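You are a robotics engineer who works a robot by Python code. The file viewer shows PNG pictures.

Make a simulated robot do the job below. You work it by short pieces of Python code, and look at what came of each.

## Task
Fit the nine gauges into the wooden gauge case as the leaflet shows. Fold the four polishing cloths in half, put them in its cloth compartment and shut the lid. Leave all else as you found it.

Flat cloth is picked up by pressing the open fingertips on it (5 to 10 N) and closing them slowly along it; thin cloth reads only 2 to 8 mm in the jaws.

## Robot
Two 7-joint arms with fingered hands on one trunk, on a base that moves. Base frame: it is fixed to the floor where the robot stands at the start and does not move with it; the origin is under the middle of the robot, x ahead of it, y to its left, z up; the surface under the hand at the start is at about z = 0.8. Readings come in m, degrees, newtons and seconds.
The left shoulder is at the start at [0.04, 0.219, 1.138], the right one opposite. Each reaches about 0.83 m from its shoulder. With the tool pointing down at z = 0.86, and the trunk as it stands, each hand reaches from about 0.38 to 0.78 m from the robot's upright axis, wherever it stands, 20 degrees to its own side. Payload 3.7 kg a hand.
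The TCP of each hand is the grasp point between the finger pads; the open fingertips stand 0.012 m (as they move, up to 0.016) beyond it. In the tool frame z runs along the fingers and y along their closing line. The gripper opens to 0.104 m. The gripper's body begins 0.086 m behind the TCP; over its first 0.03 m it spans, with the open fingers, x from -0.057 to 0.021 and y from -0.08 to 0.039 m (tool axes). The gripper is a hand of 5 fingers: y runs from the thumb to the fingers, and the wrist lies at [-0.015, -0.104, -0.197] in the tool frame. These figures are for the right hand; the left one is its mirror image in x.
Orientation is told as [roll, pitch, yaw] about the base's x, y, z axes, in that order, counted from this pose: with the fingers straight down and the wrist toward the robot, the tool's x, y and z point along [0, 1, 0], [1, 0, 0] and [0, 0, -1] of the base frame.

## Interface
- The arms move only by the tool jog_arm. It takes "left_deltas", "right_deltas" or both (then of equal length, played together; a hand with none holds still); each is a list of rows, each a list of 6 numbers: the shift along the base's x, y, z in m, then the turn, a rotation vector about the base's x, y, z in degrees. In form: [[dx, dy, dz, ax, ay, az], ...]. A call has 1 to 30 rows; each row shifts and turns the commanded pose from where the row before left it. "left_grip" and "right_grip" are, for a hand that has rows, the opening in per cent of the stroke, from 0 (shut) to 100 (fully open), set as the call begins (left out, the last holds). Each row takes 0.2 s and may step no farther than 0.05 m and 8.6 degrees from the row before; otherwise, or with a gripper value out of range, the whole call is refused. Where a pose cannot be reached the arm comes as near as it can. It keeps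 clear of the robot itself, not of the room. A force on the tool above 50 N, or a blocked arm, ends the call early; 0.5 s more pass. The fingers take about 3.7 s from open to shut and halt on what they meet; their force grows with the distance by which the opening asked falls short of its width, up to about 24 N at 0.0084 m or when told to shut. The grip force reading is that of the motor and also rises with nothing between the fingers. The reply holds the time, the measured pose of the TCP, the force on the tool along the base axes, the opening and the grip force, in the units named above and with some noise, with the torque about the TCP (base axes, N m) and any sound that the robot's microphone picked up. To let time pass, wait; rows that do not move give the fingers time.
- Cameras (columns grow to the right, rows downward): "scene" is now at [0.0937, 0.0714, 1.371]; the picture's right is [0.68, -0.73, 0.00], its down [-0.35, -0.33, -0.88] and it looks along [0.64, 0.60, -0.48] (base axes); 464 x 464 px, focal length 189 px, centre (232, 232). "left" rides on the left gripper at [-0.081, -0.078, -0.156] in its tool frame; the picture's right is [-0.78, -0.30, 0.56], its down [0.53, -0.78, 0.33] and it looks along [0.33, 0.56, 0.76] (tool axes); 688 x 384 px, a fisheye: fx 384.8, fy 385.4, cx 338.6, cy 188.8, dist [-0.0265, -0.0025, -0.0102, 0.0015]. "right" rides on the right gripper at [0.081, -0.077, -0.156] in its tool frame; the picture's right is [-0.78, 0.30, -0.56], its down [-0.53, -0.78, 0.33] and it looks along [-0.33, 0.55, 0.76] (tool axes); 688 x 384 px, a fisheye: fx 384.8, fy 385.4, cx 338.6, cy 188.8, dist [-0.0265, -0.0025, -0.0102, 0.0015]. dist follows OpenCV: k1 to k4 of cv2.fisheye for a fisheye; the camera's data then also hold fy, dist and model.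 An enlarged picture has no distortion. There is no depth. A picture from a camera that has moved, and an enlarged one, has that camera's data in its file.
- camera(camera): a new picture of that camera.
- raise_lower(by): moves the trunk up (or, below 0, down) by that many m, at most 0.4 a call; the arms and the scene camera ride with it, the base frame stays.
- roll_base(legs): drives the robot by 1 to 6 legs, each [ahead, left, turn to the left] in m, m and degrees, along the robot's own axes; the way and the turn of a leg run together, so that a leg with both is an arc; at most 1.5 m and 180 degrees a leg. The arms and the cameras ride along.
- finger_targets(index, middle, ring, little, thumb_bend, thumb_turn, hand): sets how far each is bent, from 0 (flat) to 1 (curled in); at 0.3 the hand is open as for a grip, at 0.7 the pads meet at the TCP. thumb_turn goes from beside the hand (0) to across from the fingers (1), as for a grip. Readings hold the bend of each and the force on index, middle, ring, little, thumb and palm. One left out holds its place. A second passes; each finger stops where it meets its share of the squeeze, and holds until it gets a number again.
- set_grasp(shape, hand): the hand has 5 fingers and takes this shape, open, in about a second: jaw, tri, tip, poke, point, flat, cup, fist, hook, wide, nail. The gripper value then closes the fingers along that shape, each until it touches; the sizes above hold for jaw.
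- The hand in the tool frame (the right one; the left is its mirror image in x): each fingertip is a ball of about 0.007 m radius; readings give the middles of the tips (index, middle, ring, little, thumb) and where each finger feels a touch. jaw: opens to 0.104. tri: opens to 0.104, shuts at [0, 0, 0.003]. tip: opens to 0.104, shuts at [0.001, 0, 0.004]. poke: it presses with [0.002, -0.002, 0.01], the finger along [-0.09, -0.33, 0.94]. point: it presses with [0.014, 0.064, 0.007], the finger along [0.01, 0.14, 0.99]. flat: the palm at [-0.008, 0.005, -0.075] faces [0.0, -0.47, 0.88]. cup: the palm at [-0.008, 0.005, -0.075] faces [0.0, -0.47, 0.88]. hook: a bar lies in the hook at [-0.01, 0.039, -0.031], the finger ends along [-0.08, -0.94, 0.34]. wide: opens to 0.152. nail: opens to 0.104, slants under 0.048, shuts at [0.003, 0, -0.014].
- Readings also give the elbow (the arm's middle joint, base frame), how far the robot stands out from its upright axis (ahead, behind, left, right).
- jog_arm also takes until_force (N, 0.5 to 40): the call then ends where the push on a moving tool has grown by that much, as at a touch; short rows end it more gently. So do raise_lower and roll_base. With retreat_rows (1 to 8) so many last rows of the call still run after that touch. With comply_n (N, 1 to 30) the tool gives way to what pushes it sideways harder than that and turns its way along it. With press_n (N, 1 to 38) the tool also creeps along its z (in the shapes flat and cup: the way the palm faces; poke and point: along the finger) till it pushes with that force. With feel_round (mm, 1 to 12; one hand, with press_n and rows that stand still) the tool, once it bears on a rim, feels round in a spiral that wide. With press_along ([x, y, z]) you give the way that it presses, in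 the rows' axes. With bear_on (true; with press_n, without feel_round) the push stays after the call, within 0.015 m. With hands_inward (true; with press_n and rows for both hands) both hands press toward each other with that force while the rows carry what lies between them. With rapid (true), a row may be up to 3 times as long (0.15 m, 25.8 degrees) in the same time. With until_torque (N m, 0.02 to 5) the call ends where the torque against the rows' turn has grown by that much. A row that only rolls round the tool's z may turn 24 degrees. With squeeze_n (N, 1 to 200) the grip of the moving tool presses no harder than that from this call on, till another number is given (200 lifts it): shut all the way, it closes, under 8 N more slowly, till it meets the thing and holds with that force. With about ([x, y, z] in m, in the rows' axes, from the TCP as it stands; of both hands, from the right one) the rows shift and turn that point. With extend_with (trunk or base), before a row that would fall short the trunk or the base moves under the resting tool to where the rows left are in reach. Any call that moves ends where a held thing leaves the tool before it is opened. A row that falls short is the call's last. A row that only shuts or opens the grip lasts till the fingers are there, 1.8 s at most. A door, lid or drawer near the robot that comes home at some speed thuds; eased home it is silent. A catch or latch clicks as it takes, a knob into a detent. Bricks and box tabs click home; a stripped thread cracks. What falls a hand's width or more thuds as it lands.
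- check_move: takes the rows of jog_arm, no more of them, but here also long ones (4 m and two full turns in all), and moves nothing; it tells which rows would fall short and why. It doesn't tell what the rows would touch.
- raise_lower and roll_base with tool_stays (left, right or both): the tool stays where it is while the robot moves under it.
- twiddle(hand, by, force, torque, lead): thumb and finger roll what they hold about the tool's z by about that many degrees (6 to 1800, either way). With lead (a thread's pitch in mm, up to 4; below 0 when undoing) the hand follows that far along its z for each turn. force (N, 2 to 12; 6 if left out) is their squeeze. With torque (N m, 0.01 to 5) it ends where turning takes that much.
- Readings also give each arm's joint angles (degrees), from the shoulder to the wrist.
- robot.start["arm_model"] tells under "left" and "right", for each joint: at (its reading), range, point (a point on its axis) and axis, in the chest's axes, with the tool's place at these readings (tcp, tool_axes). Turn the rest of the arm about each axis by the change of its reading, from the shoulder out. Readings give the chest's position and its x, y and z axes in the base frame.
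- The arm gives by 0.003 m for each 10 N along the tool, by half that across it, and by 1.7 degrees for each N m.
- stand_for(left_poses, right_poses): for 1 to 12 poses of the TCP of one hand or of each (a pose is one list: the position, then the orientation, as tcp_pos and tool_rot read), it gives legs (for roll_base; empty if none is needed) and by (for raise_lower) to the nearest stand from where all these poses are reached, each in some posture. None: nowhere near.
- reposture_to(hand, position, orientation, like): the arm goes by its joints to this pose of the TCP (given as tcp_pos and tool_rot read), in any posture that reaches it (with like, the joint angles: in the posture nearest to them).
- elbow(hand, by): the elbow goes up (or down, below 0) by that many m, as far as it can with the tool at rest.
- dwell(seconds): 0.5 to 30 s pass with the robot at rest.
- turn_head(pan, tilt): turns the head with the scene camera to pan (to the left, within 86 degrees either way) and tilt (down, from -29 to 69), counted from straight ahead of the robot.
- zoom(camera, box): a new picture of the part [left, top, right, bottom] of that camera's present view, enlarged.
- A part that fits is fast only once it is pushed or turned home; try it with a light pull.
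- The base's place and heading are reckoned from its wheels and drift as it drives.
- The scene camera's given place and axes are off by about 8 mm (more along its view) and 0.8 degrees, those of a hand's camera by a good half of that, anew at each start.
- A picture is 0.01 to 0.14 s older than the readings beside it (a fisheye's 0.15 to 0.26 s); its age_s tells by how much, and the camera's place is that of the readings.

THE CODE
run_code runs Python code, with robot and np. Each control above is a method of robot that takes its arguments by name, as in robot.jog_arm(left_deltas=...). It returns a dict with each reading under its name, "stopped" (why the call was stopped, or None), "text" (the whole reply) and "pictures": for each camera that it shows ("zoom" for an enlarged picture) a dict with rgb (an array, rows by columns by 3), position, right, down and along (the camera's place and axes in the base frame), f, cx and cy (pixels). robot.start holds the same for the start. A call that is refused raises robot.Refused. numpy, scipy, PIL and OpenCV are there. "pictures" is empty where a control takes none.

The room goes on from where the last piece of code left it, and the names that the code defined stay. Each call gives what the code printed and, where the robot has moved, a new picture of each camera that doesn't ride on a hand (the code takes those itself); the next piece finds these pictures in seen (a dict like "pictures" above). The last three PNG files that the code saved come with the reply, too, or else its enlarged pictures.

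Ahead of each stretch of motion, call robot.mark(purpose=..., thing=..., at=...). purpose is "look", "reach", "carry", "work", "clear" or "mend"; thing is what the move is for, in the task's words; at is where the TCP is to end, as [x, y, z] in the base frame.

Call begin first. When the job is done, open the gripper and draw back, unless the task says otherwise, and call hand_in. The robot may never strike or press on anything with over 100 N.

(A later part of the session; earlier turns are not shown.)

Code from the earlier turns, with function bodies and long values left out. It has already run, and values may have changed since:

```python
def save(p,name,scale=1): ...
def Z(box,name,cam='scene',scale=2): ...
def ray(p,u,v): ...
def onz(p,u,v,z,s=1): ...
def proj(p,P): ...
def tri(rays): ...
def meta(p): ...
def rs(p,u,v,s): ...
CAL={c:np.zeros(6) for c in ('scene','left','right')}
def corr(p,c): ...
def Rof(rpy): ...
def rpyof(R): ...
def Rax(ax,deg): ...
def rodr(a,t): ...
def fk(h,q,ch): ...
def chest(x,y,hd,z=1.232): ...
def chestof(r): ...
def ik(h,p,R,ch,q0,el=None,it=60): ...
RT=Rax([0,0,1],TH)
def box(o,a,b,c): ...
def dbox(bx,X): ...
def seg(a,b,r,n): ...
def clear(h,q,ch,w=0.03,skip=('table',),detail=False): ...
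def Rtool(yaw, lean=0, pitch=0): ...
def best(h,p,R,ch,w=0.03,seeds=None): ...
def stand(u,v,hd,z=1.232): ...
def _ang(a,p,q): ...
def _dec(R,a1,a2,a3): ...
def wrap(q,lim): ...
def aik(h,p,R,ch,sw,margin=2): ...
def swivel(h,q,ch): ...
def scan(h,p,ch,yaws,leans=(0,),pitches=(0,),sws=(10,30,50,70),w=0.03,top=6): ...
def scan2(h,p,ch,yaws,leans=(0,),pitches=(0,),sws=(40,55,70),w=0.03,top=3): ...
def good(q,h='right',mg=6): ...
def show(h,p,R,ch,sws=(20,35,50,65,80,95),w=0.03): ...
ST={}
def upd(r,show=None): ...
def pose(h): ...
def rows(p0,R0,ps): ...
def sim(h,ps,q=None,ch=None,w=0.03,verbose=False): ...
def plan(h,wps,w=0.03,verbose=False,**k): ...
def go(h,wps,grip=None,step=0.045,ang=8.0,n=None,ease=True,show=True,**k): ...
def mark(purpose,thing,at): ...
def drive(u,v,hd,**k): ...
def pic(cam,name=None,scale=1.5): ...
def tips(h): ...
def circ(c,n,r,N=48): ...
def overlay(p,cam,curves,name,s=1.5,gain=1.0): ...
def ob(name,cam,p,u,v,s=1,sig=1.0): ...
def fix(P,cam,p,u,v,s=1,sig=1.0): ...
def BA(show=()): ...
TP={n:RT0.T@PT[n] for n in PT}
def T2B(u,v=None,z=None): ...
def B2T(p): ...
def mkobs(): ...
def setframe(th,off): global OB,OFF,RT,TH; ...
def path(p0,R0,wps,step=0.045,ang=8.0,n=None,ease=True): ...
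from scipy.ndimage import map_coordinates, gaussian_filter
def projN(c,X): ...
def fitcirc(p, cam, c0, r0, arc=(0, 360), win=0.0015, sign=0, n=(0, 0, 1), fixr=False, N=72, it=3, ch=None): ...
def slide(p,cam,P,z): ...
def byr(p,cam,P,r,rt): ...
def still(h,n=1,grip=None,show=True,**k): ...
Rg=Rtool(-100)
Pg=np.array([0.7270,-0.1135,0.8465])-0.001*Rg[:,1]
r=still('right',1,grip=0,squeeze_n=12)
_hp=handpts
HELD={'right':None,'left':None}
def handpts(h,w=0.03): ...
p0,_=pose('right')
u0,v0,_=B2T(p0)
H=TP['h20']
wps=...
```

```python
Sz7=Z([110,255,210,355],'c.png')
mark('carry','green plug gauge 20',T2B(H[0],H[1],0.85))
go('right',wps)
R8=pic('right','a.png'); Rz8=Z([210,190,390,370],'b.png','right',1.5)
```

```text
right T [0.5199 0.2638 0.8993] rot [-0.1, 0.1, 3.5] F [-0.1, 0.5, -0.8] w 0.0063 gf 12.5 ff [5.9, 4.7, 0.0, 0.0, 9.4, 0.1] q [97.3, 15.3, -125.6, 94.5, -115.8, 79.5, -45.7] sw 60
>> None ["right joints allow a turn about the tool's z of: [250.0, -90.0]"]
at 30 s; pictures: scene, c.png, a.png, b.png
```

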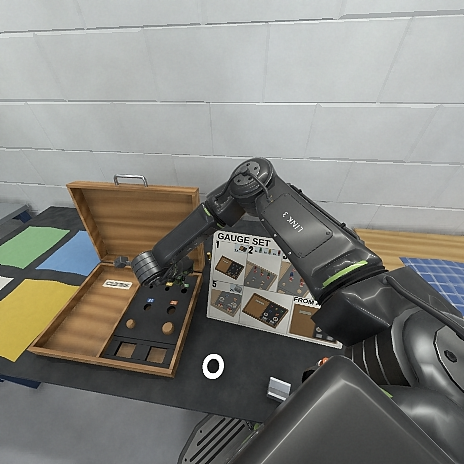

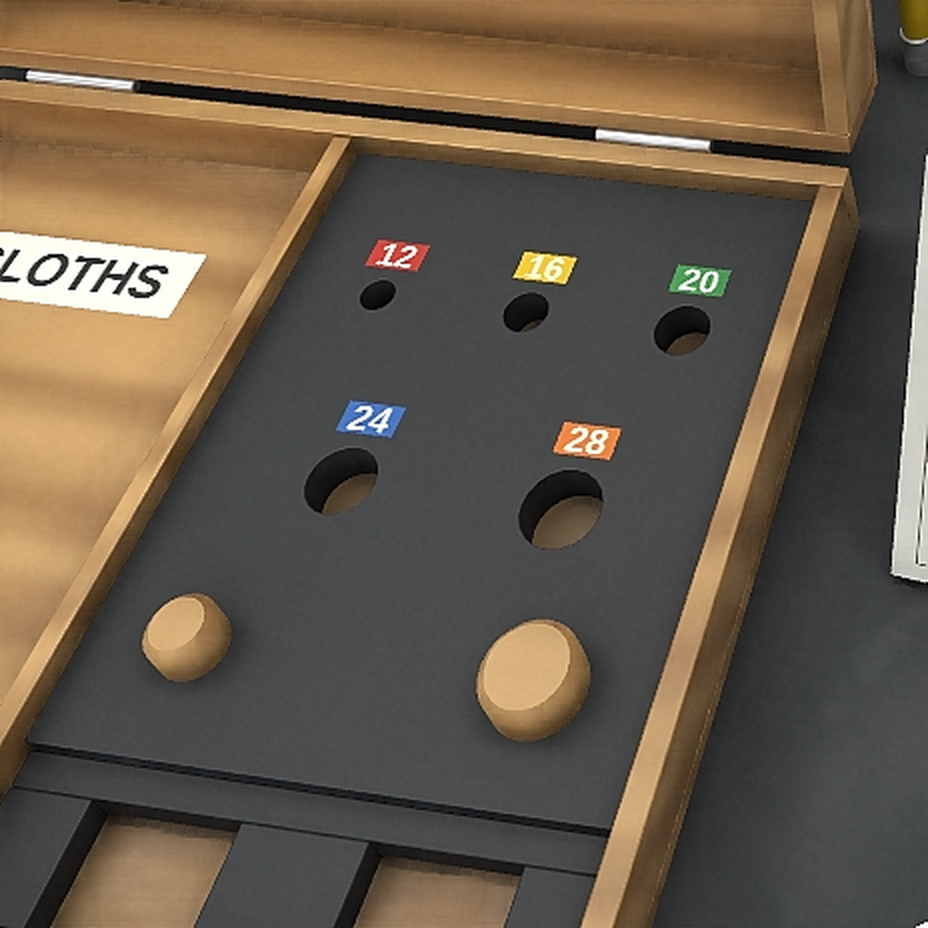

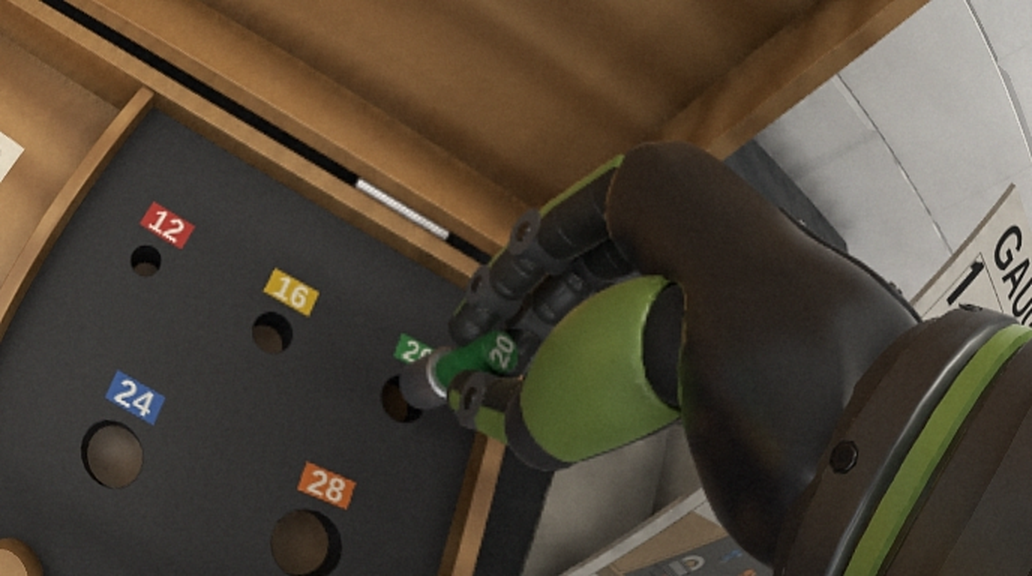

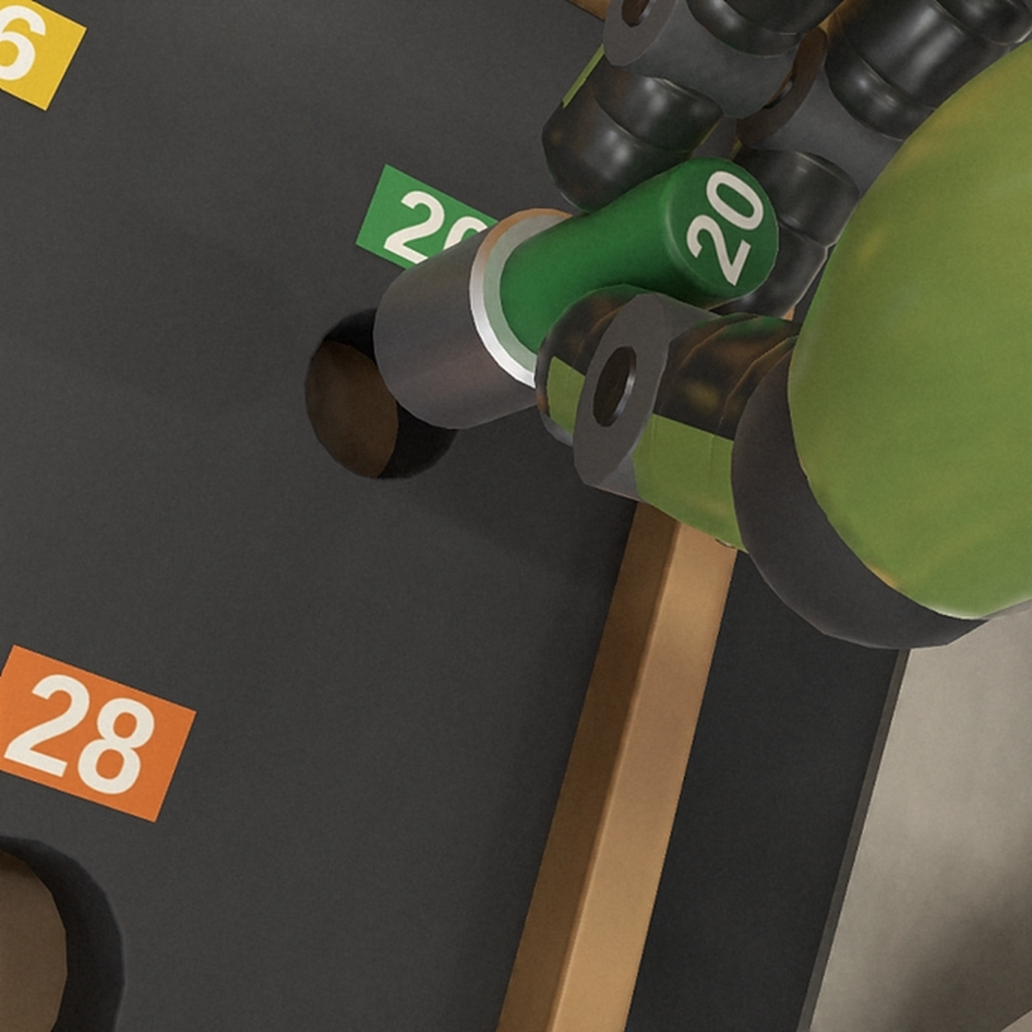

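```python
def zat(cam,P,rad,name=None,s=1.5):
    # zoom on a point
    full=pic(cam); c=corr(full,CAL[cam]); uv=proj(c,P); d=np.linalg.norm(np.array(P)-c['position']); w=max(rad/d*full['f'],58 if cam!='scene' else 39)
    Hh,Ww=full['rgb'].shape[:2]; w=min(w,Hh/2-1); u=np.clip(uv[0],w,Ww-w);v=np.clip(uv[1],w,Hh-w)
    p=robot.zoom(camera=cam,box=[int(u-w),int(v-w),int(u+w),int(v+w)])['pictures']['zoom']
    if name: save(p,name,s)
    return p
c8=corr(R8,CAL['right']); zf=0.831; HF={}
for n,(u,v),d in [('h12',(146,261),12),('h16',(272,332),16),('h24',(113,454),24),('h28',(306,544),28)]:
    P=onz(c8,u,v,zf,1.5); z=zat('right',P,0.025); P,rr,e=fitcirc(z,'right',P,d/2000+0.001,(60,300),sign=1,win=0.002); HF[n]=P; print(n,B2T(P),round(rr*2000,2),e,TP[n])
c=corr(Rz8,CAL['right']); zt=pose('right')[0][2]
P,rr,e=fitcirc(Rz8,'right',onz(c,383,394,zf,1.5),0.011,(-60,110),sign=1,win=0.002);HF['h20']=P;print('h20',B2T(P),rr*2000,e,TP['h20']); r20=rr
top,rt,e=fitcirc(Rz8,'right',onz(c,715,230,zt+0.0105,1.5),0.007,(100,260),ch=(0,-1,0));print('top',B2T(top),rt,e)
sh,rsh,e=fitcirc(Rz8,'right',onz(c,560,302,zt-0.0195,1.5),0.01,(-90,40),win=0.001,sign=-1,fixr=True);print('sh',B2T(sh),rsh,e)
bo,rb,e=fitcirc(Rz8,'right',onz(c,455,338,zt-0.0415,1.5),0.01,(-80,80),win=0.001,sign=-1,fixr=True);print('bo',B2T(bo),rb,e)
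overlay(Rz8,'right',[('red',circ(top,[0,0,1],rt)),('red',circ(sh,[0,0,1],rsh)),('red',circ(bo,[0,0,1],rb)),('cyan',circ(P,[0,0,1],r20))],'b.png',gain=1.6)
```

```text
h12 [0.521  0.3888 0.831 ] 13.74 0.044658815380757916 [0.5214 0.39   0.8298]
h16 [0.5203 0.3265 0.831 ] 17.99 0.07646512949329254 [0.5204 0.3273 0.831 ]
h24 [0.4456 0.3672 0.831 ] 25.84 0.04975738035333031 [0.4453 0.3677 0.8316]
h28 [0.4449 0.2826 0.831 ] 29.79 0.04672999167329564 [0.4445 0.2839 0.8325]
h20 [0.52   0.2623 0.831 ] 21.66491863894881 0.06162656591315372 [0.5198 0.2634 0.8319]
top [0.5212 0.2634 0.9098] 0.006104328214826292 0.11860673830301911
sh [0.5204 0.2656 0.8798] 0.01 0.03384007827868773
bo [0.5197 0.2664 0.8578] 0.01 0.03268250045508375
at 30 s; pictures: b.png
```

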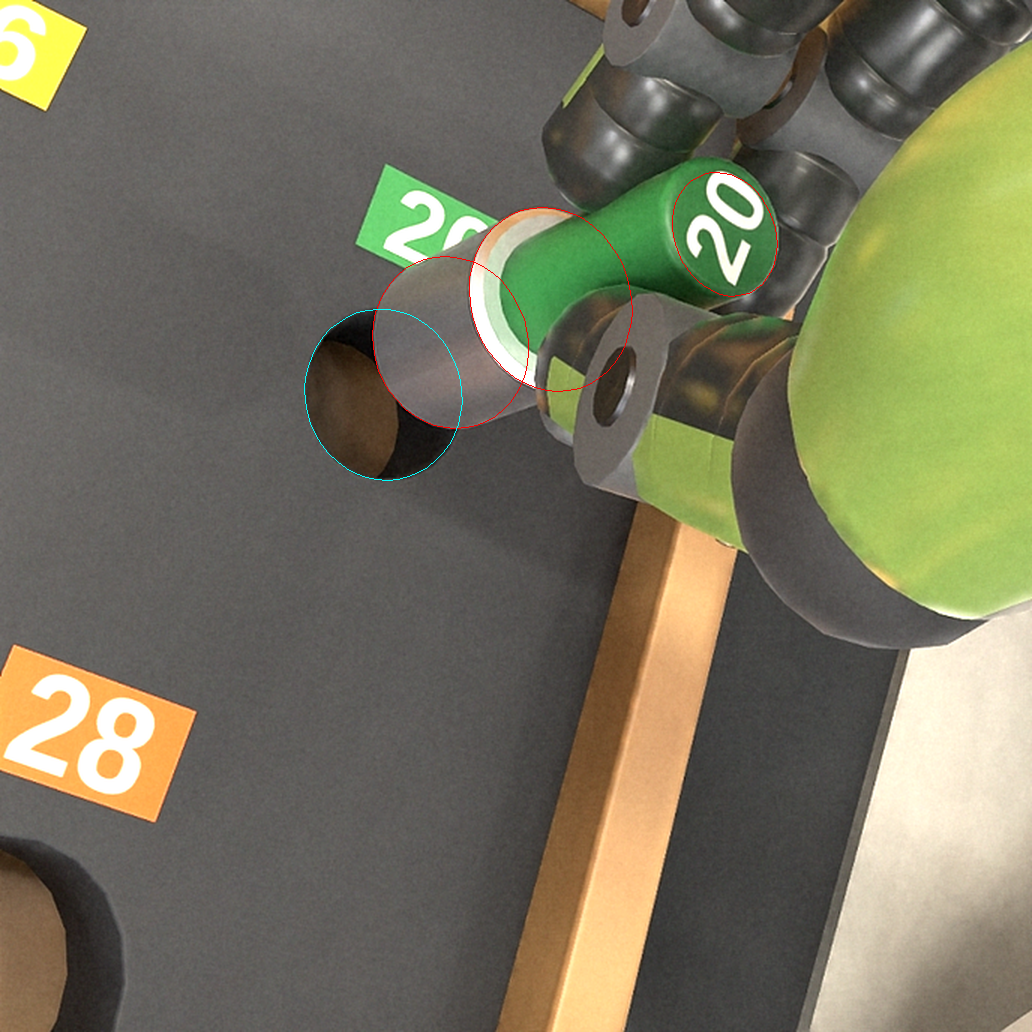

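```python
p,R=pose('right'); pin_t=R.T@(bo-p); print('pin bottom in tool',pin_t)
tgt=HF['h20']+[0,0,0.005]-R@pin_t
go('right',[(tgt,R)],step=0.015)
Rz9=Z([235,205,355,325],'b.png','right',1.5)
p,R=pose('right')
P,r20,e=fitcirc(Rz9,'right',HF['h20'],0.0109,(-70,70),sign=1,win=0.001,fixr=True);print('h20',B2T(P),e)
bo,rb,e=fitcirc(Rz9,'right',p+R@pin_t,0.01,(-70,70),win=0.0008,sign=-1,fixr=True);print('bo',B2T(bo),rb,e)
overlay(Rz9,'right',[('red',circ(bo,[0,0,1],rb)),('cyan',circ(P,[0,0,1],r20))],'a.png',gain=1.6)
```

```text
pin bottom in tool [ 0.0027 -0.0003  0.0415]
right T [0.5203 0.26   0.8779] rot [-0.1, 0.1, 3.5] F [0.0, 0.5, -0.9] w 0.0063 gf 12.2 ff [6.1, 4.7, 0.0, 0.0, 9.3, 0.1] q [94.8, 15.0, -126.7, 93.4, -117.8, 78.3, -44.3] sw 60
>> None ["right joints allow a turn about the tool's z of: [250.0, -90.0]"]
h20 [0.5193 0.2633 0.831 ] 0.079032901124772
bo [0.5198 0.2625 0.8364] 0.01 0.027279887626989213
at 31 s; pictures: scene, b.png, a.png
```

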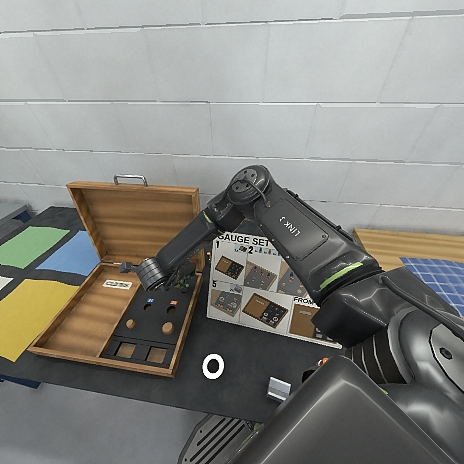

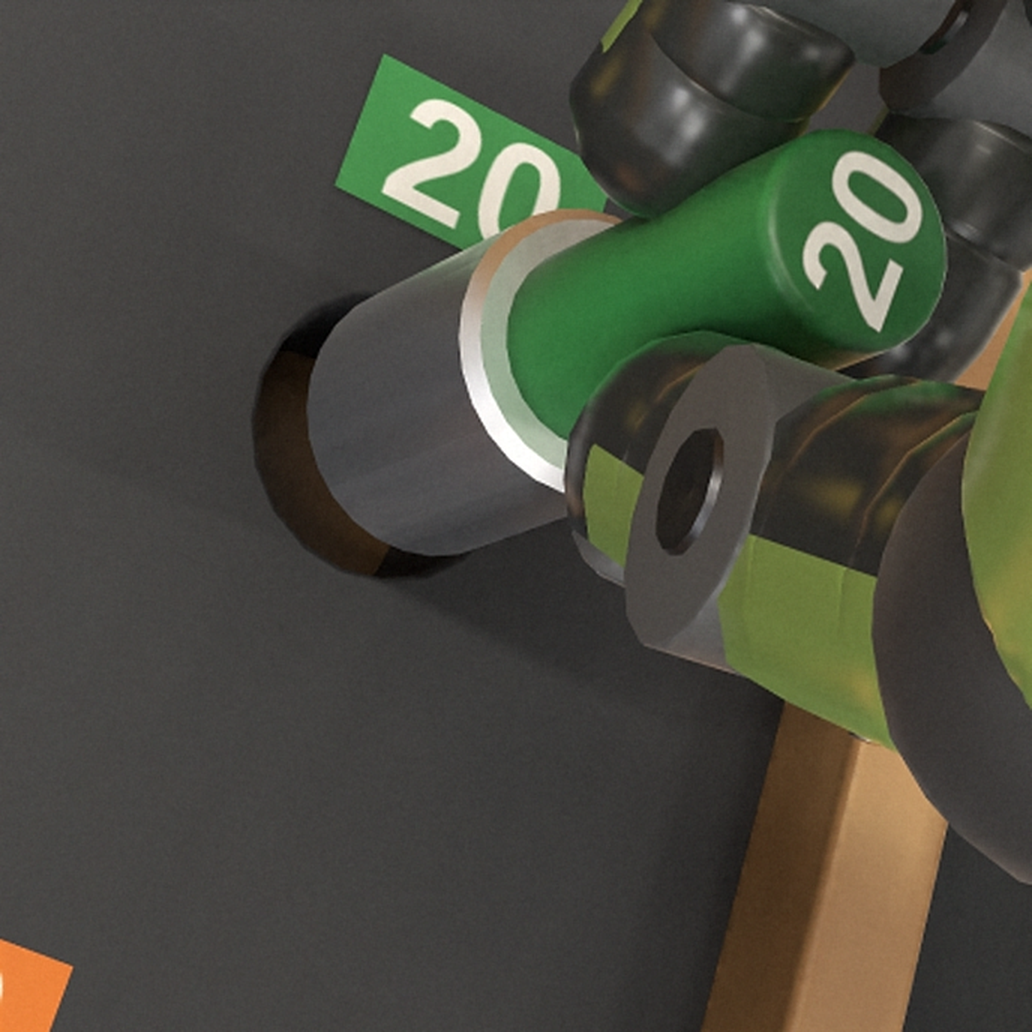

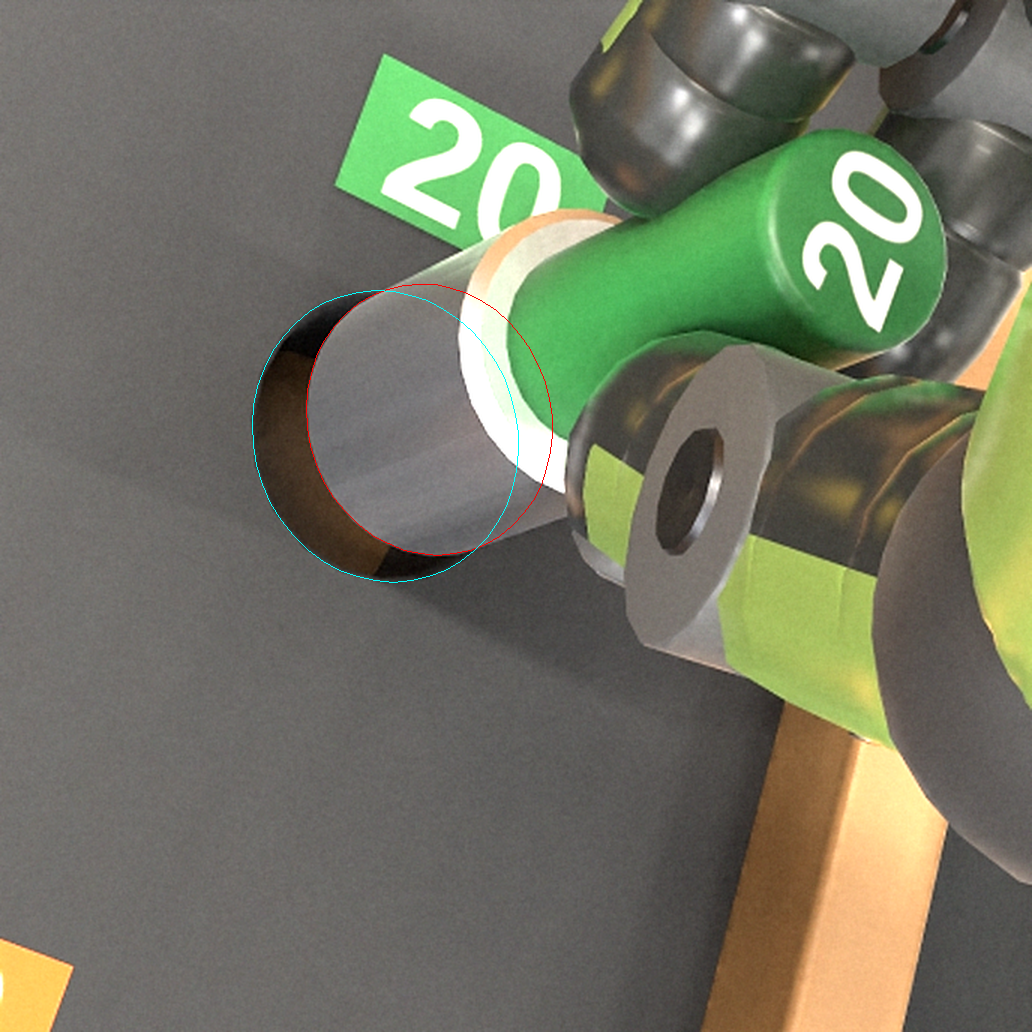

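```python
def down(h,dist,first=(0,0,0),F=4,step=0.004,**k):
    n=int(np.ceil(dist/step)); rw=[[0,0,-dist/n,0,0,0] for _ in range(n)]
    rw[0]=[float(first[0]),float(first[1]),float(first[2])-dist/n*0.5,0,0,0]
    return upd(robot.jog_arm(**{h+'_deltas':rw},until_force=F,**k),h[0])
mark('work','green plug gauge 20',pose('right')[0]-[0,0,0.023])
r=down('right',0.032,RT@[-0.0004,0.0006,0],F=3)
Rz10=Z([235,205,355,325],'b.png','right',1.5)
```

```text
right T [0.5199 0.2611 0.8551] rot [-0.1, 0.1, 3.5] F [0.0, 0.1, 0.4] w 0.0059 gf 11.7 ff [8.0, 6.3, 0.0, 0.0, 10.2, 0.0] q [90.8, 14.7, -125.9, 90.9, -120.8, 78.1, -44.3] sw 62
>> stopped in row 8 (right hand): the force on the tool changed by as much as was asked; the commanded pose now lies on the row's line, as far along as the tool got ["right joints allow a turn about the tool's z of: [140.0, -90.0]", "stopped in row 8 (right hand): the force on the tool changed by as much as was asked; the commanded pose now lies on the row's line, as far along as the tool got"]
at 33 s; pictures: scene, b.png
```

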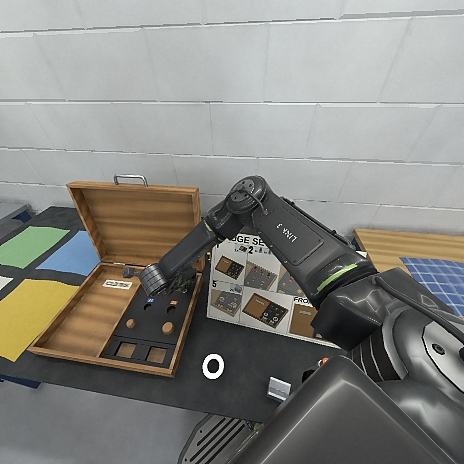

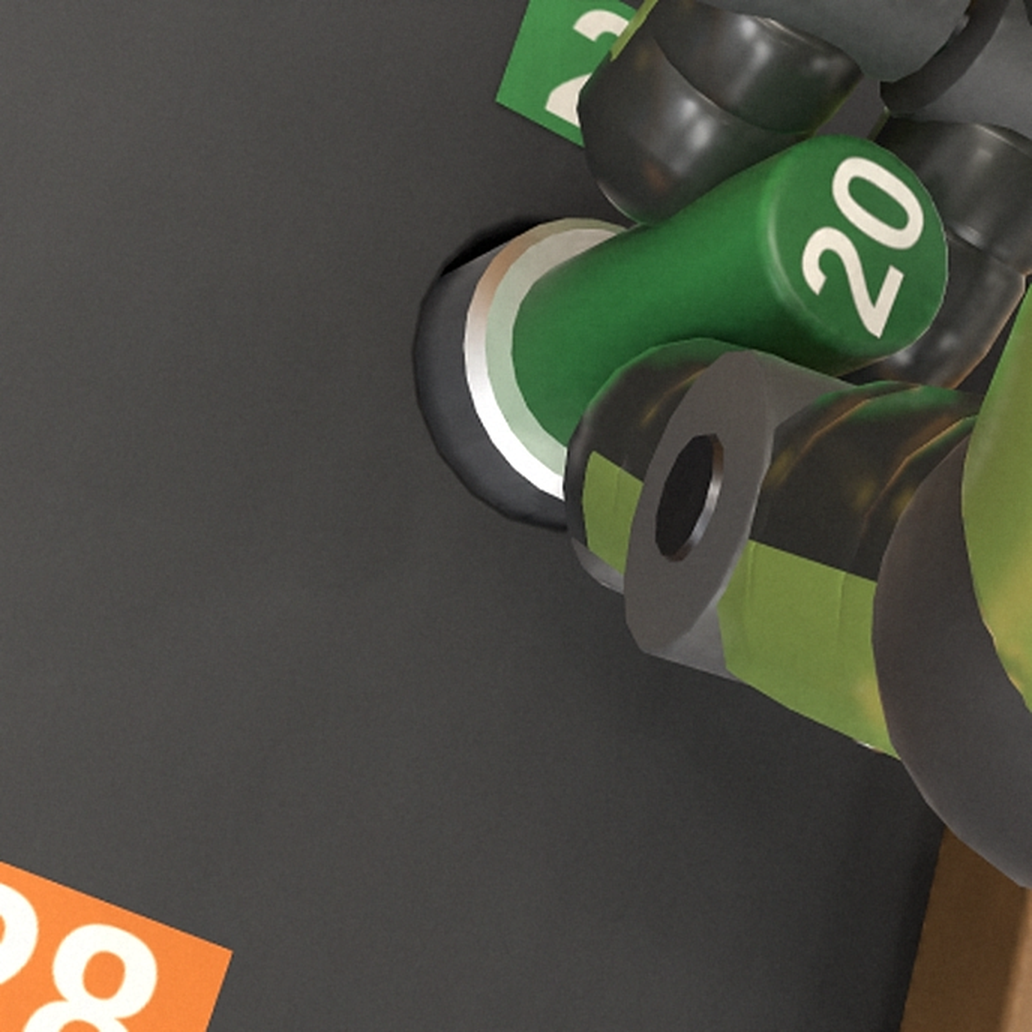

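```python
mark('clear','green plug gauge 20',pose('right')[0]+[0,0,0.05])
still('right',1,grip=30); HELD['right']=None
p0,R0_=pose('right'); u0,v0,_=B2T(p0); Q=TP['redT']
wps=[(T2B(u0,v0,0.90),R0_),(T2B(u0-0.005,v0-0.01,0.98),Rtool(-8)),(T2B(0.50,0.17,1.085),Rtool(-20)),(T2B(0.61,0.02,1.135),Rtool(-45)),(T2B(0.73,-0.10,1.05),Rtool(-75)),(T2B(Q[0],Q[1],0.96),Rtool(-90)),(T2B(Q[0],Q[1],0.895),Rtool(-90))]
rw=plan('right',wps,verbose=True,w=0.03)
show('right',T2B(Q)-[0,0,.01],Rtool(-90),chestof(ST),(45,55,65,70))
```

```text
right T [0.5199 0.2609 0.8553] rot [-0.1, 0.1, 3.5] F [0.0, 0.2, -0.1] w 0.033 gf 0.0 ff [0.0, 0.0, 0.1, 0.0, 0.0, 0.1] q [90.9, 14.7, -126.0, 91.0, -120.8, 78.1, -44.3] sw 62
>> None ["right joints allow a turn about the tool's z of: [140.0, -90.0]"]
0 [0.5199 0.2609 0.8791] [  94.   15. -125.   93. -119.   80.  -45.] 62 0.033 lid/hand 0.0
1 [0.5193 0.26   0.9224] [  99.   17. -122.   97. -115.   83.  -47.] 63 0.041 lid/hand 0.0
2 [0.5162 0.254  0.9651] [ 103.   19. -120.  100. -110.   87.  -47.] 63 0.039 leaf/hand 0.0
3 [0.5118 0.2412 1.006 ] [ 108.   21. -117.  103. -106.   91.  -46.] 64 0.038 leaf/hand 0.0
4 [0.5059 0.2176 1.0417] [ 112.   24. -115.  108. -101.   96.  -44.] 64 0.048 leaf/hand 0.0
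5 [0.501  0.1875 1.0724] [ 117.   28. -114.  113.  -96.  100.  -41.] 65 0.057 leaf/hand 0.0
6 [0.5037 0.1514 1.0953] [ 120.   33. -113.  117.  -92.  104.  -38.] 66 0.058 leaf/hand 0.0
7 [0.5235 0.1167 1.1116] [ 123.   39. -114.  118.  -90.  107.  -38.] 68 0.047 leaf/hand 0.0
8 [0.5501 0.0847 1.1233] [ 126.   45. -116.  118.  -91.  109.  -41.] 70 0.041 leaf/hand 0.0
9 [0.5791 0.0536 1.1314] [ 128.   50. -118.  116.  -93.  111.  -44.] 73 0.047 leaf/hand 0.0
10 [0.6083 0.0219 1.135 ] [ 129.   55. -120.  113.  -95.  112.  -47.] 75 0.053 leaf/hand 0.0
11 [ 0.6376 -0.0092  1.1289] [ 129.   59. -122.  109.  -98.  113.  -48.] 77 0.061 leaf/hand 0.0
12 [ 0.6668 -0.037   1.1134] [ 128.   62. -124.  103. -101.  112.  -49.] 77 0.076 leaf/hand 0.0
13 [ 0.6944 -0.0626  1.0921] [ 126.   64. -126.   98. -103.  110.  -49.] 77 0.089 leaf/hand 0.0
14 [ 0.719  -0.087   1.0661] [ 122.   64. -128.   91. -104.  107.  -48.] 75 0.105 leaf/hand 0.0
15 [ 0.7375 -0.1106  1.0353] [ 117.   64. -129.   84. -103.  104.  -46.] 72 0.122 leaf/hand 0.0
16 [ 0.7505 -0.1306  0.9992] [ 112.   63. -130.   77. -102.  100.  -44.] 68 0.127 leaf/hand 0.0
17 [ 0.7562 -0.1399  0.9578] [ 105.   61. -130.   71.  -98.   95.  -40.] 63 0.11 leaf/arm 0.0
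18 [ 0.7562 -0.1399  0.9145] [  99.   59. -130.   68.  -97.   90.  -39.] 59 0.085 leaf/arm 0.0
19 [ 0.7562 -0.1399  0.895 ] [  96.   58. -130.   66.  -97.   87.  -39.] 57 0.074 leaf/arm 0.0
sim worst (np.float64(0.033), 'lid/hand', 0) err 0.0 end q [  96.   58. -130.   66.  -97.   87.  -39.] sw 57 rows 20
every row is in reach
   sw 45 0.052 leaf/arm [[92, 52, -140, 60, -88, 77, -38], [92, 52, -140, 60, 92, -77, 142]]
   sw 55 0.045 leaf/arm [[86, 55, -127, 60, -97, 82, -38], [86, 55, -127, 60, 83, -82, 142]]
   sw 65 0.035 leaf/arm [[79, 57, -112, 60, -105, 87, -39], [79, 57, -112, 60, 75, -87, 141]]
   sw 70 0.029 leaf/arm [[74, 58, -104, 60, -110, 90, -40], [74, 58, -104, 60, 70, -90, 140]]
at 34 s; pictures: scene
```

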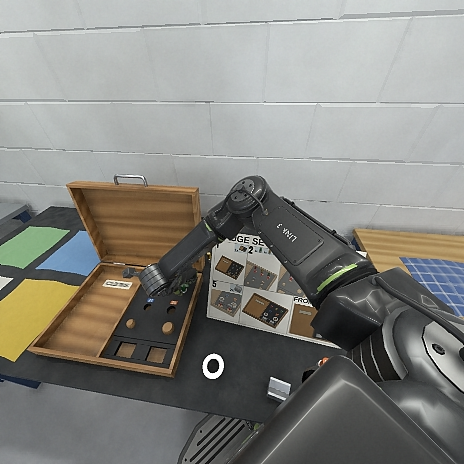

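```python
mark('reach','red plug gauge 12',T2B(Q[0],Q[1],0.847))
go('right',wps)
print(clear('right',ST['right_joint angles'],chestof(ST)))
Rz11=Z([220,170,400,350],'b.png','right',1.5)
top,rt,e=fitcirc(Rz11,'right',T2B(Q[0],Q[1],0.858),0.007,(90,270),ch=(-1,0,0),win=0.004,it=5);print('top',B2T(top),rt,e)
sh,rs_,e=fitcirc(Rz11,'right',top-[0,0,0.029],0.007,(-80,80),ch=(-1,0.5,0.5),win=0.002,fixr=True);print('sh',B2T(sh),e)
bo,rb,e=fitcirc(Rz11,'right',top-[0,0,0.052],0.006,(-80,80),win=0.001,sign=-1,fixr=True);print('bo',B2T(bo),e)
overlay(Rz11,'right',[('cyan',circ(top,[0,0,1],rt)),('cyan',circ(sh,[0,0,1],rs_)),('cyan',circ(bo,[0,0,1],rb))],'b.png',gain=1.5)
```

```text
right T [ 0.7565 -0.1404  0.8957] rot [0.2, 0.0, -81.6] F [0.1, 0.2, -0.1] w 0.033 gf 0.1 ff [0.0, 0.0, 0.0, 0.0, 0.1, 0.1] q [91.9, 59.4, -123.1, 66.2, -100.7, 89.7, -38.8] sw 62
>> None ["right joints allow a turn about the tool's z of: [40.0, -110.0]"]
(np.float64(0.07007190473383886), 'leaf/arm')
top [ 0.7589 -0.1371  0.858 ] 0.007591919097621662 0.14247133487733366
sh [ 0.7605 -0.139   0.829 ] 0.26095301737423143
bo [ 0.7591 -0.1371  0.806 ] 0.09899934379805725
at 39 s; pictures: scene, b.png
```

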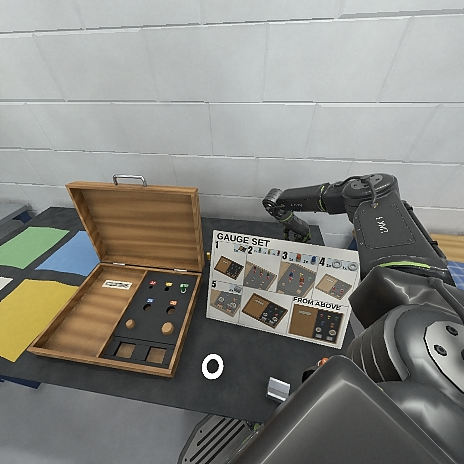

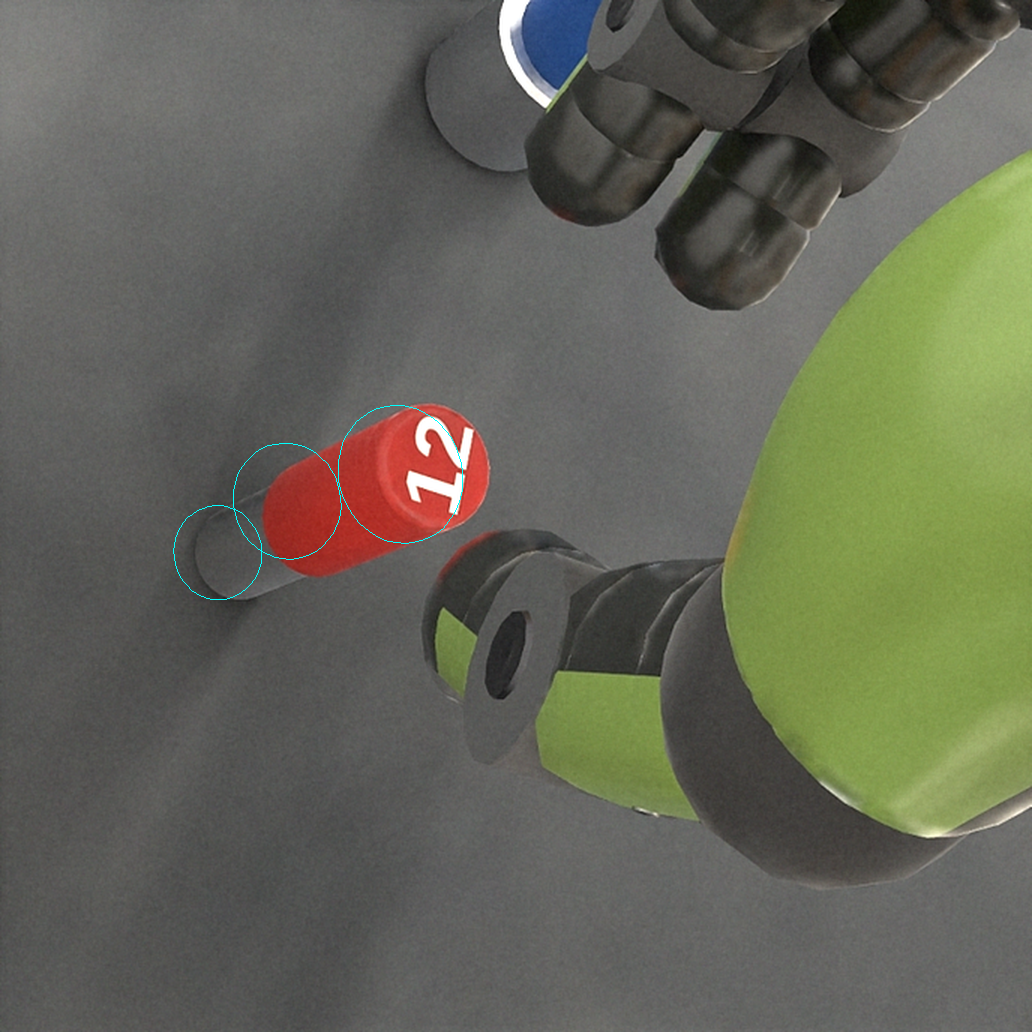

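```python
c=corr(Rz11,CAL['right'])
top,rt,e=fitcirc(Rz11,'right',onz(c,433,468,0.858,1.5),0.007,(90,270),ch=(-1,0.5,0.5),win=0.0007);print('top',B2T(top),rt,e)
sh,rs_,e=fitcirc(Rz11,'right',top-[0,0,0.029],0.007,(-80,80),ch=(-1,0.5,0.5),win=0.0015,fixr=True);print('sh',B2T(sh),e)
bo,rb,e=fitcirc(Rz11,'right',top-[0,0,0.052],0.006,(-80,80),win=0.0012,sign=-1,fixr=True);print('bo',B2T(bo),e)
overlay(Rz11,'right',[('cyan',circ(top,[0,0,1],rt)),('cyan',circ(sh,[0,0,1],rs_)),('cyan',circ(bo,[0,0,1],rb))],'b.png',gain=1.5)
```

```text
top [ 0.7558 -0.1397  0.858 ] 0.0069397275477987635 0.04187597611661886
sh [ 0.7563 -0.1389  0.829 ] 0.024077978710377264
bo [ 0.7566 -0.1384  0.806 ] 0.03392597332700003
at 39 s; pictures: b.png
```

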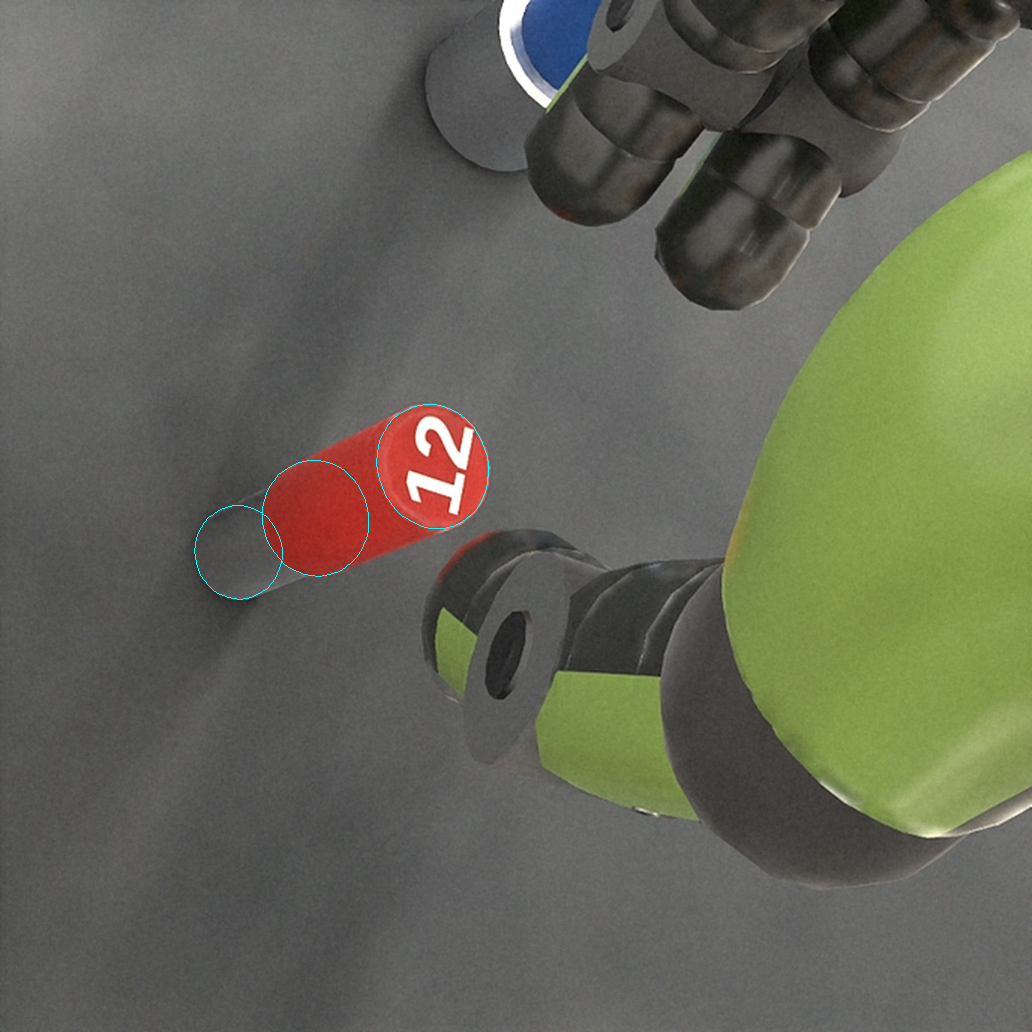

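```python
Rg=Rtool(-90); Pg=T2B(0.7562,-0.139,0.8465)-0.001*Rg[:,1]
go('right',[(Pg,Rg)],grip=24,step=0.025)
print(clear('right',ST['right_joint angles'],chestof(ST)))
r=still('right',3,grip=0,squeeze_n=12); print(ST['right_fingertips'],ST['right_touch'])
zg=pose('right')[0][2]
HELD['right']=([0,0,0.03],0.016)
p0,_=pose('right'); u0,v0,_=B2T(p0); H=B2T(HF['h12'])
wps=[(T2B(u0,v0,0.92),Rtool(-88)),(T2B(0.72,-0.08,1.07),Rtool(-65)),(T2B(0.60,0.04,1.165),Rtool(-40)),(T2B(0.50,0.22,1.11),Rtool(-10)),(T2B(H[0],H[1]-0.01,0.97),Rtool(12)),(T2B(H[0],H[1],0.892),Rtool(15))]
rw=plan('right',wps,verbose=True,w=0.012)
Rz12=Z([235,205,355,325],'b.png','right',1.5)
```

```text
right T [ 0.7552 -0.1383  0.8458] rot [0.0, -0.1, -81.6] F [0.0, 0.2, -0.2] w 0.0238 gf 0.2 ff [0.0, 0.1, 0.0, 0.1, 0.0, 0.1] q [84.1, 55.5, -122.6, 60.2, -99.1, 83.8, -38.2] sw 58
>> None ["right joints allow a turn about the tool's z of: [30.0, -110.0]"]
(np.float64(0.042106780807638494), 'leaf/arm')
right T [ 0.7556 -0.1382  0.846 ] rot [0.0, -0.1, -81.6] F [-0.4, 0.3, -0.1] w 0.0073 gf 8.5 ff [4.3, 4.2, 0.0, 0.0, 6.9, 0.0] q [84.2, 55.4, -122.6, 60.2, -99.1, 83.8, -38.3] sw 58
>> None ["right joints allow a turn about the tool's z of: [30.0, -110.0]"]
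[[0.0089, 0.0111, 0.0044], [-0.0096, 0.0101, 0.0036], [-0.0235, -0.0067, -0.0625], [-0.0358, -0.0086, -0.0686], [-0.0008, -0.0102, 0.001]] [[0.0061, 0.0069, 0.0037], [-0.0049, 0.0064, 0.0026], None, None, [0.0003, -0.0044, 0.0036]]
0 [ 0.7556 -0.1382  0.8699] [  88.   57. -123.   64. -100.   87.  -38.] 60 0.055 leaf/arm 0.0
1 [ 0.7556 -0.1382  0.9133] [  95.   61. -123.   69. -102.   92.  -40.] 64 0.079 leaf/arm 0.0
2 [ 0.753  -0.1336  0.9563] [ 102.   64. -123.   76. -105.   96.  -43.] 69 0.101 leaf/arm 0.0
3 [ 0.7454 -0.1202  0.9969] [ 108.   66. -122.   82. -108.  101.  -47.] 73 0.118 leaf/hand 0.0
4 [ 0.7344 -0.1019  1.0347] [ 113.   66. -121.   88. -109.  105.  -50.] 77 0.119 leaf/hand 0.0
5 [ 0.7202 -0.0803  1.0696] [ 117.   66. -120.   93. -109.  109.  -53.] 79 0.105 leaf/hand 0.0
6 [ 0.6995 -0.0575  1.1001] [ 121.   65. -118.   98. -107.  112.  -55.] 81 0.095 leaf/hand 0.0
7 [ 0.6738 -0.034   1.126 ] [ 125.   63. -118.  103. -104.  114.  -55.] 81 0.083 leaf/hand 0.0015
8 [ 0.6457 -0.0086  1.1473] [ 130.   59. -119.  107.  -99.  114.  -53.] 79 0.064 leaf/hand 0.0025
9 [0.6167 0.0201 1.1618] [ 132.   55. -119.  110.  -95.  114.  -52.] 76 0.054 leaf/hand 0.0007
10 [0.5896 0.0537 1.1644] [ 131.   50. -116.  112.  -92.  113.  -50.] 74 0.047 leaf/hand 0.0
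11 [0.5635 0.088  1.1587] [ 129.   45. -114.  114.  -90.  110.  -49.] 71 0.046 leaf/hand 0.0
12 [0.5391 0.1226 1.1491] [ 127.   39. -113.  114.  -90.  107.  -47.] 68 0.054 leaf/hand 0.0
13 [0.5181 0.1584 1.1364] [ 125.   33. -112.  113.  -91.  105.  -47.] 66 0.067 leaf/hand 0.0
14 [0.5033 0.1961 1.1208] [ 122.   28. -111.  110.  -93.  101.  -49.] 65 0.082 leaf/hand 0.0
15 [0.5004 0.2352 1.1026] [ 118.   23. -111.  105.  -97.   97.  -53.] 64 0.095 leaf/hand 0.0
16 [0.5041 0.2729 1.0813] [ 115.   18. -112.   99. -100.   93.  -58.] 64 0.088 lid/hand 0.0
17 [0.5094 0.3085 1.057 ] [ 111.   14. -113.   92. -104.   89.  -62.] 64 0.079 lid/hand 0.0
18 [0.515  0.3412 1.029 ] [ 106.   10. -114.   84. -107.   84.  -67.] 64 0.067 lid/hand 0.0
19 [0.5197 0.3681 0.9954] [ 102.    7. -116.   77. -110.   79.  -71.] 64 0.054 lid/hand 0.0
20 [0.521  0.3822 0.9546] [  97.    5. -118.   73. -113.   73.  -73.] 64 0.043 lid/hand 0.0
21 [0.521  0.3881 0.9115] [  92.    3. -120.   69. -116.   69.  -73.] 63 0.035 lid/hand 0.0
22 [0.521  0.3888 0.892 ] [  90.    2. -121.   67. -118.   67.  -73.] 63 0.031 lid/hand 0.0
sim worst (np.float64(0.031), 'lid/hand', 22) err 0.0025 end q [  90.    2. -121.   67. -118.   67.  -73.] sw 63 rows 23
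every row is in reach
at 42 s; pictures: scene, b.png
```

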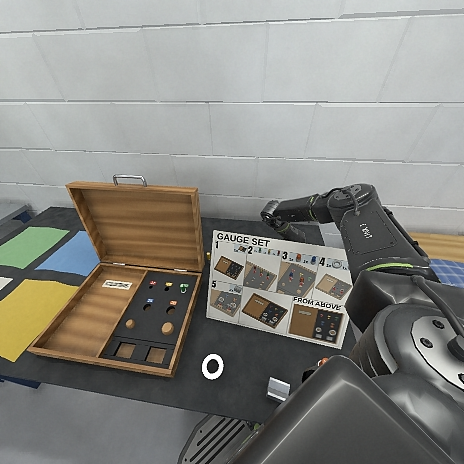

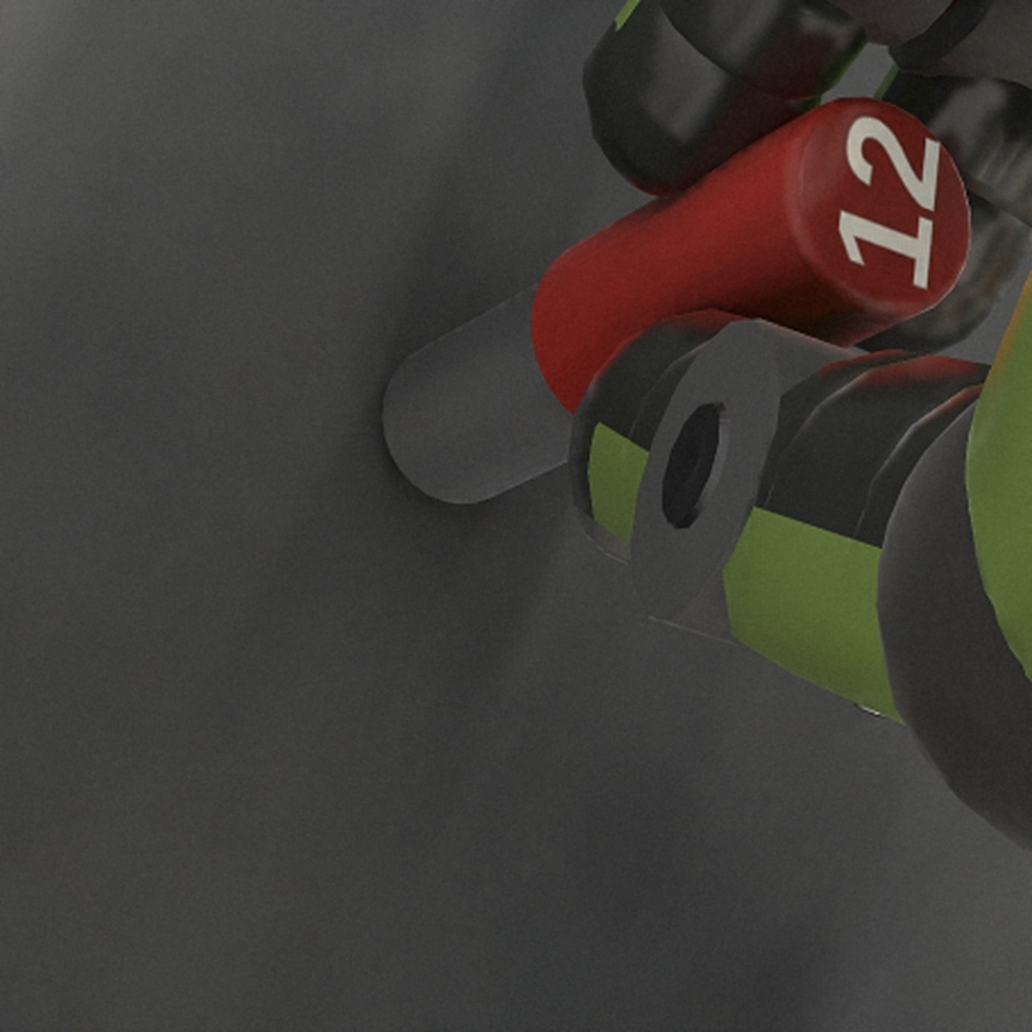

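```python
def align(h,hole,rp,dz,name='b.png',rh=None,zf=0.831,init=None,hinit=None):
    p,R=pose(h); z=zat(h,p+[0,0,-dz+0.005],0.033); c=corr(z,CAL[h])
    rh=rh or rp+0.0009
    b0=p+[0,0,-dz] if init is None else onz(c,*init,p[2]-dz,1.5)
    h0=np.r_[hole[:2],zf] if hinit is None else onz(c,*hinit,zf,1.5)
    best=None
    def multi(c0,r,sign,spread):
        out=[]
        for dx in (-spread,0,spread):
            for dy in (-spread,0,spread):
                P,_,e=fitcirc(z,h,c0+[dx,dy,0],r,(-75,75),win=0.0012,sign=sign,fixr=True,N=40)
                a=c['position']-P;a[2]=0;a/=np.linalg.norm(a);b=np.cross([0,0,1],a);th=np.radians(np.linspace(-75,75,40));D=np.outer(np.cos(th),a)+np.outer(np.sin(th),b)
                g=z['rgb'].astype(float).sum(-1);v=[map_coordinates(g,projN(c,P+D*(r+s))[:,::-1].T,order=1) for s in (-0.00025,0.00025)]
                out.append((np.percentile(sign*(v[1]-v[0]),30),P))
        out.sort(key=lambda x:-x[0]);return out[0]
    sb,bo=multi(b0,rp,-1,0.002); sh_,P=multi(h0,rh,1,0.002)
    overlay(z,h,[('red',circ(bo,[0,0,1],rp)),('cyan',circ(P,[0,0,1],rh))],name,gain=1.6)
    print('pin',B2T(bo),round(sb),'hole',B2T(P),round(sh_),'move(table)',RT.T@(P-bo),'pin in tool',R.T@(bo-p)); return P,bo,z
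wps[-1]=(T2B(H[0],H[1],0.881),Rtool(15))
mark('carry','red plug gauge 12',T2B(H[0],H[1],0.854))
go('right',wps)
P,bo,z=align('right',HF['h12'],0.006,zg-0.806)
```

```text
right T [0.5208 0.3879 0.8802] rot [0.1, 0.1, 23.2] F [0.2, -0.1, -0.3] w 0.0069 gf 12.1 ff [8.4, 7.0, 0.0, 0.0, 11.1, 0.1] q [87.6, 3.4, -118.0, 67.5, -121.1, 68.4, -73.4] sw 67
>> None ["right joints allow a turn about the tool's z of: [40.0, -60.0]"]
pin [0.5196 0.3892 0.8402] 204 hole [0.5211 0.387  0.831 ] 111 move(table) [ 0.0015 -0.0021 -0.0092] pin in tool [ 0.0014 -0.0008  0.04  ]
at 48 s; pictures: scene, b.png
```

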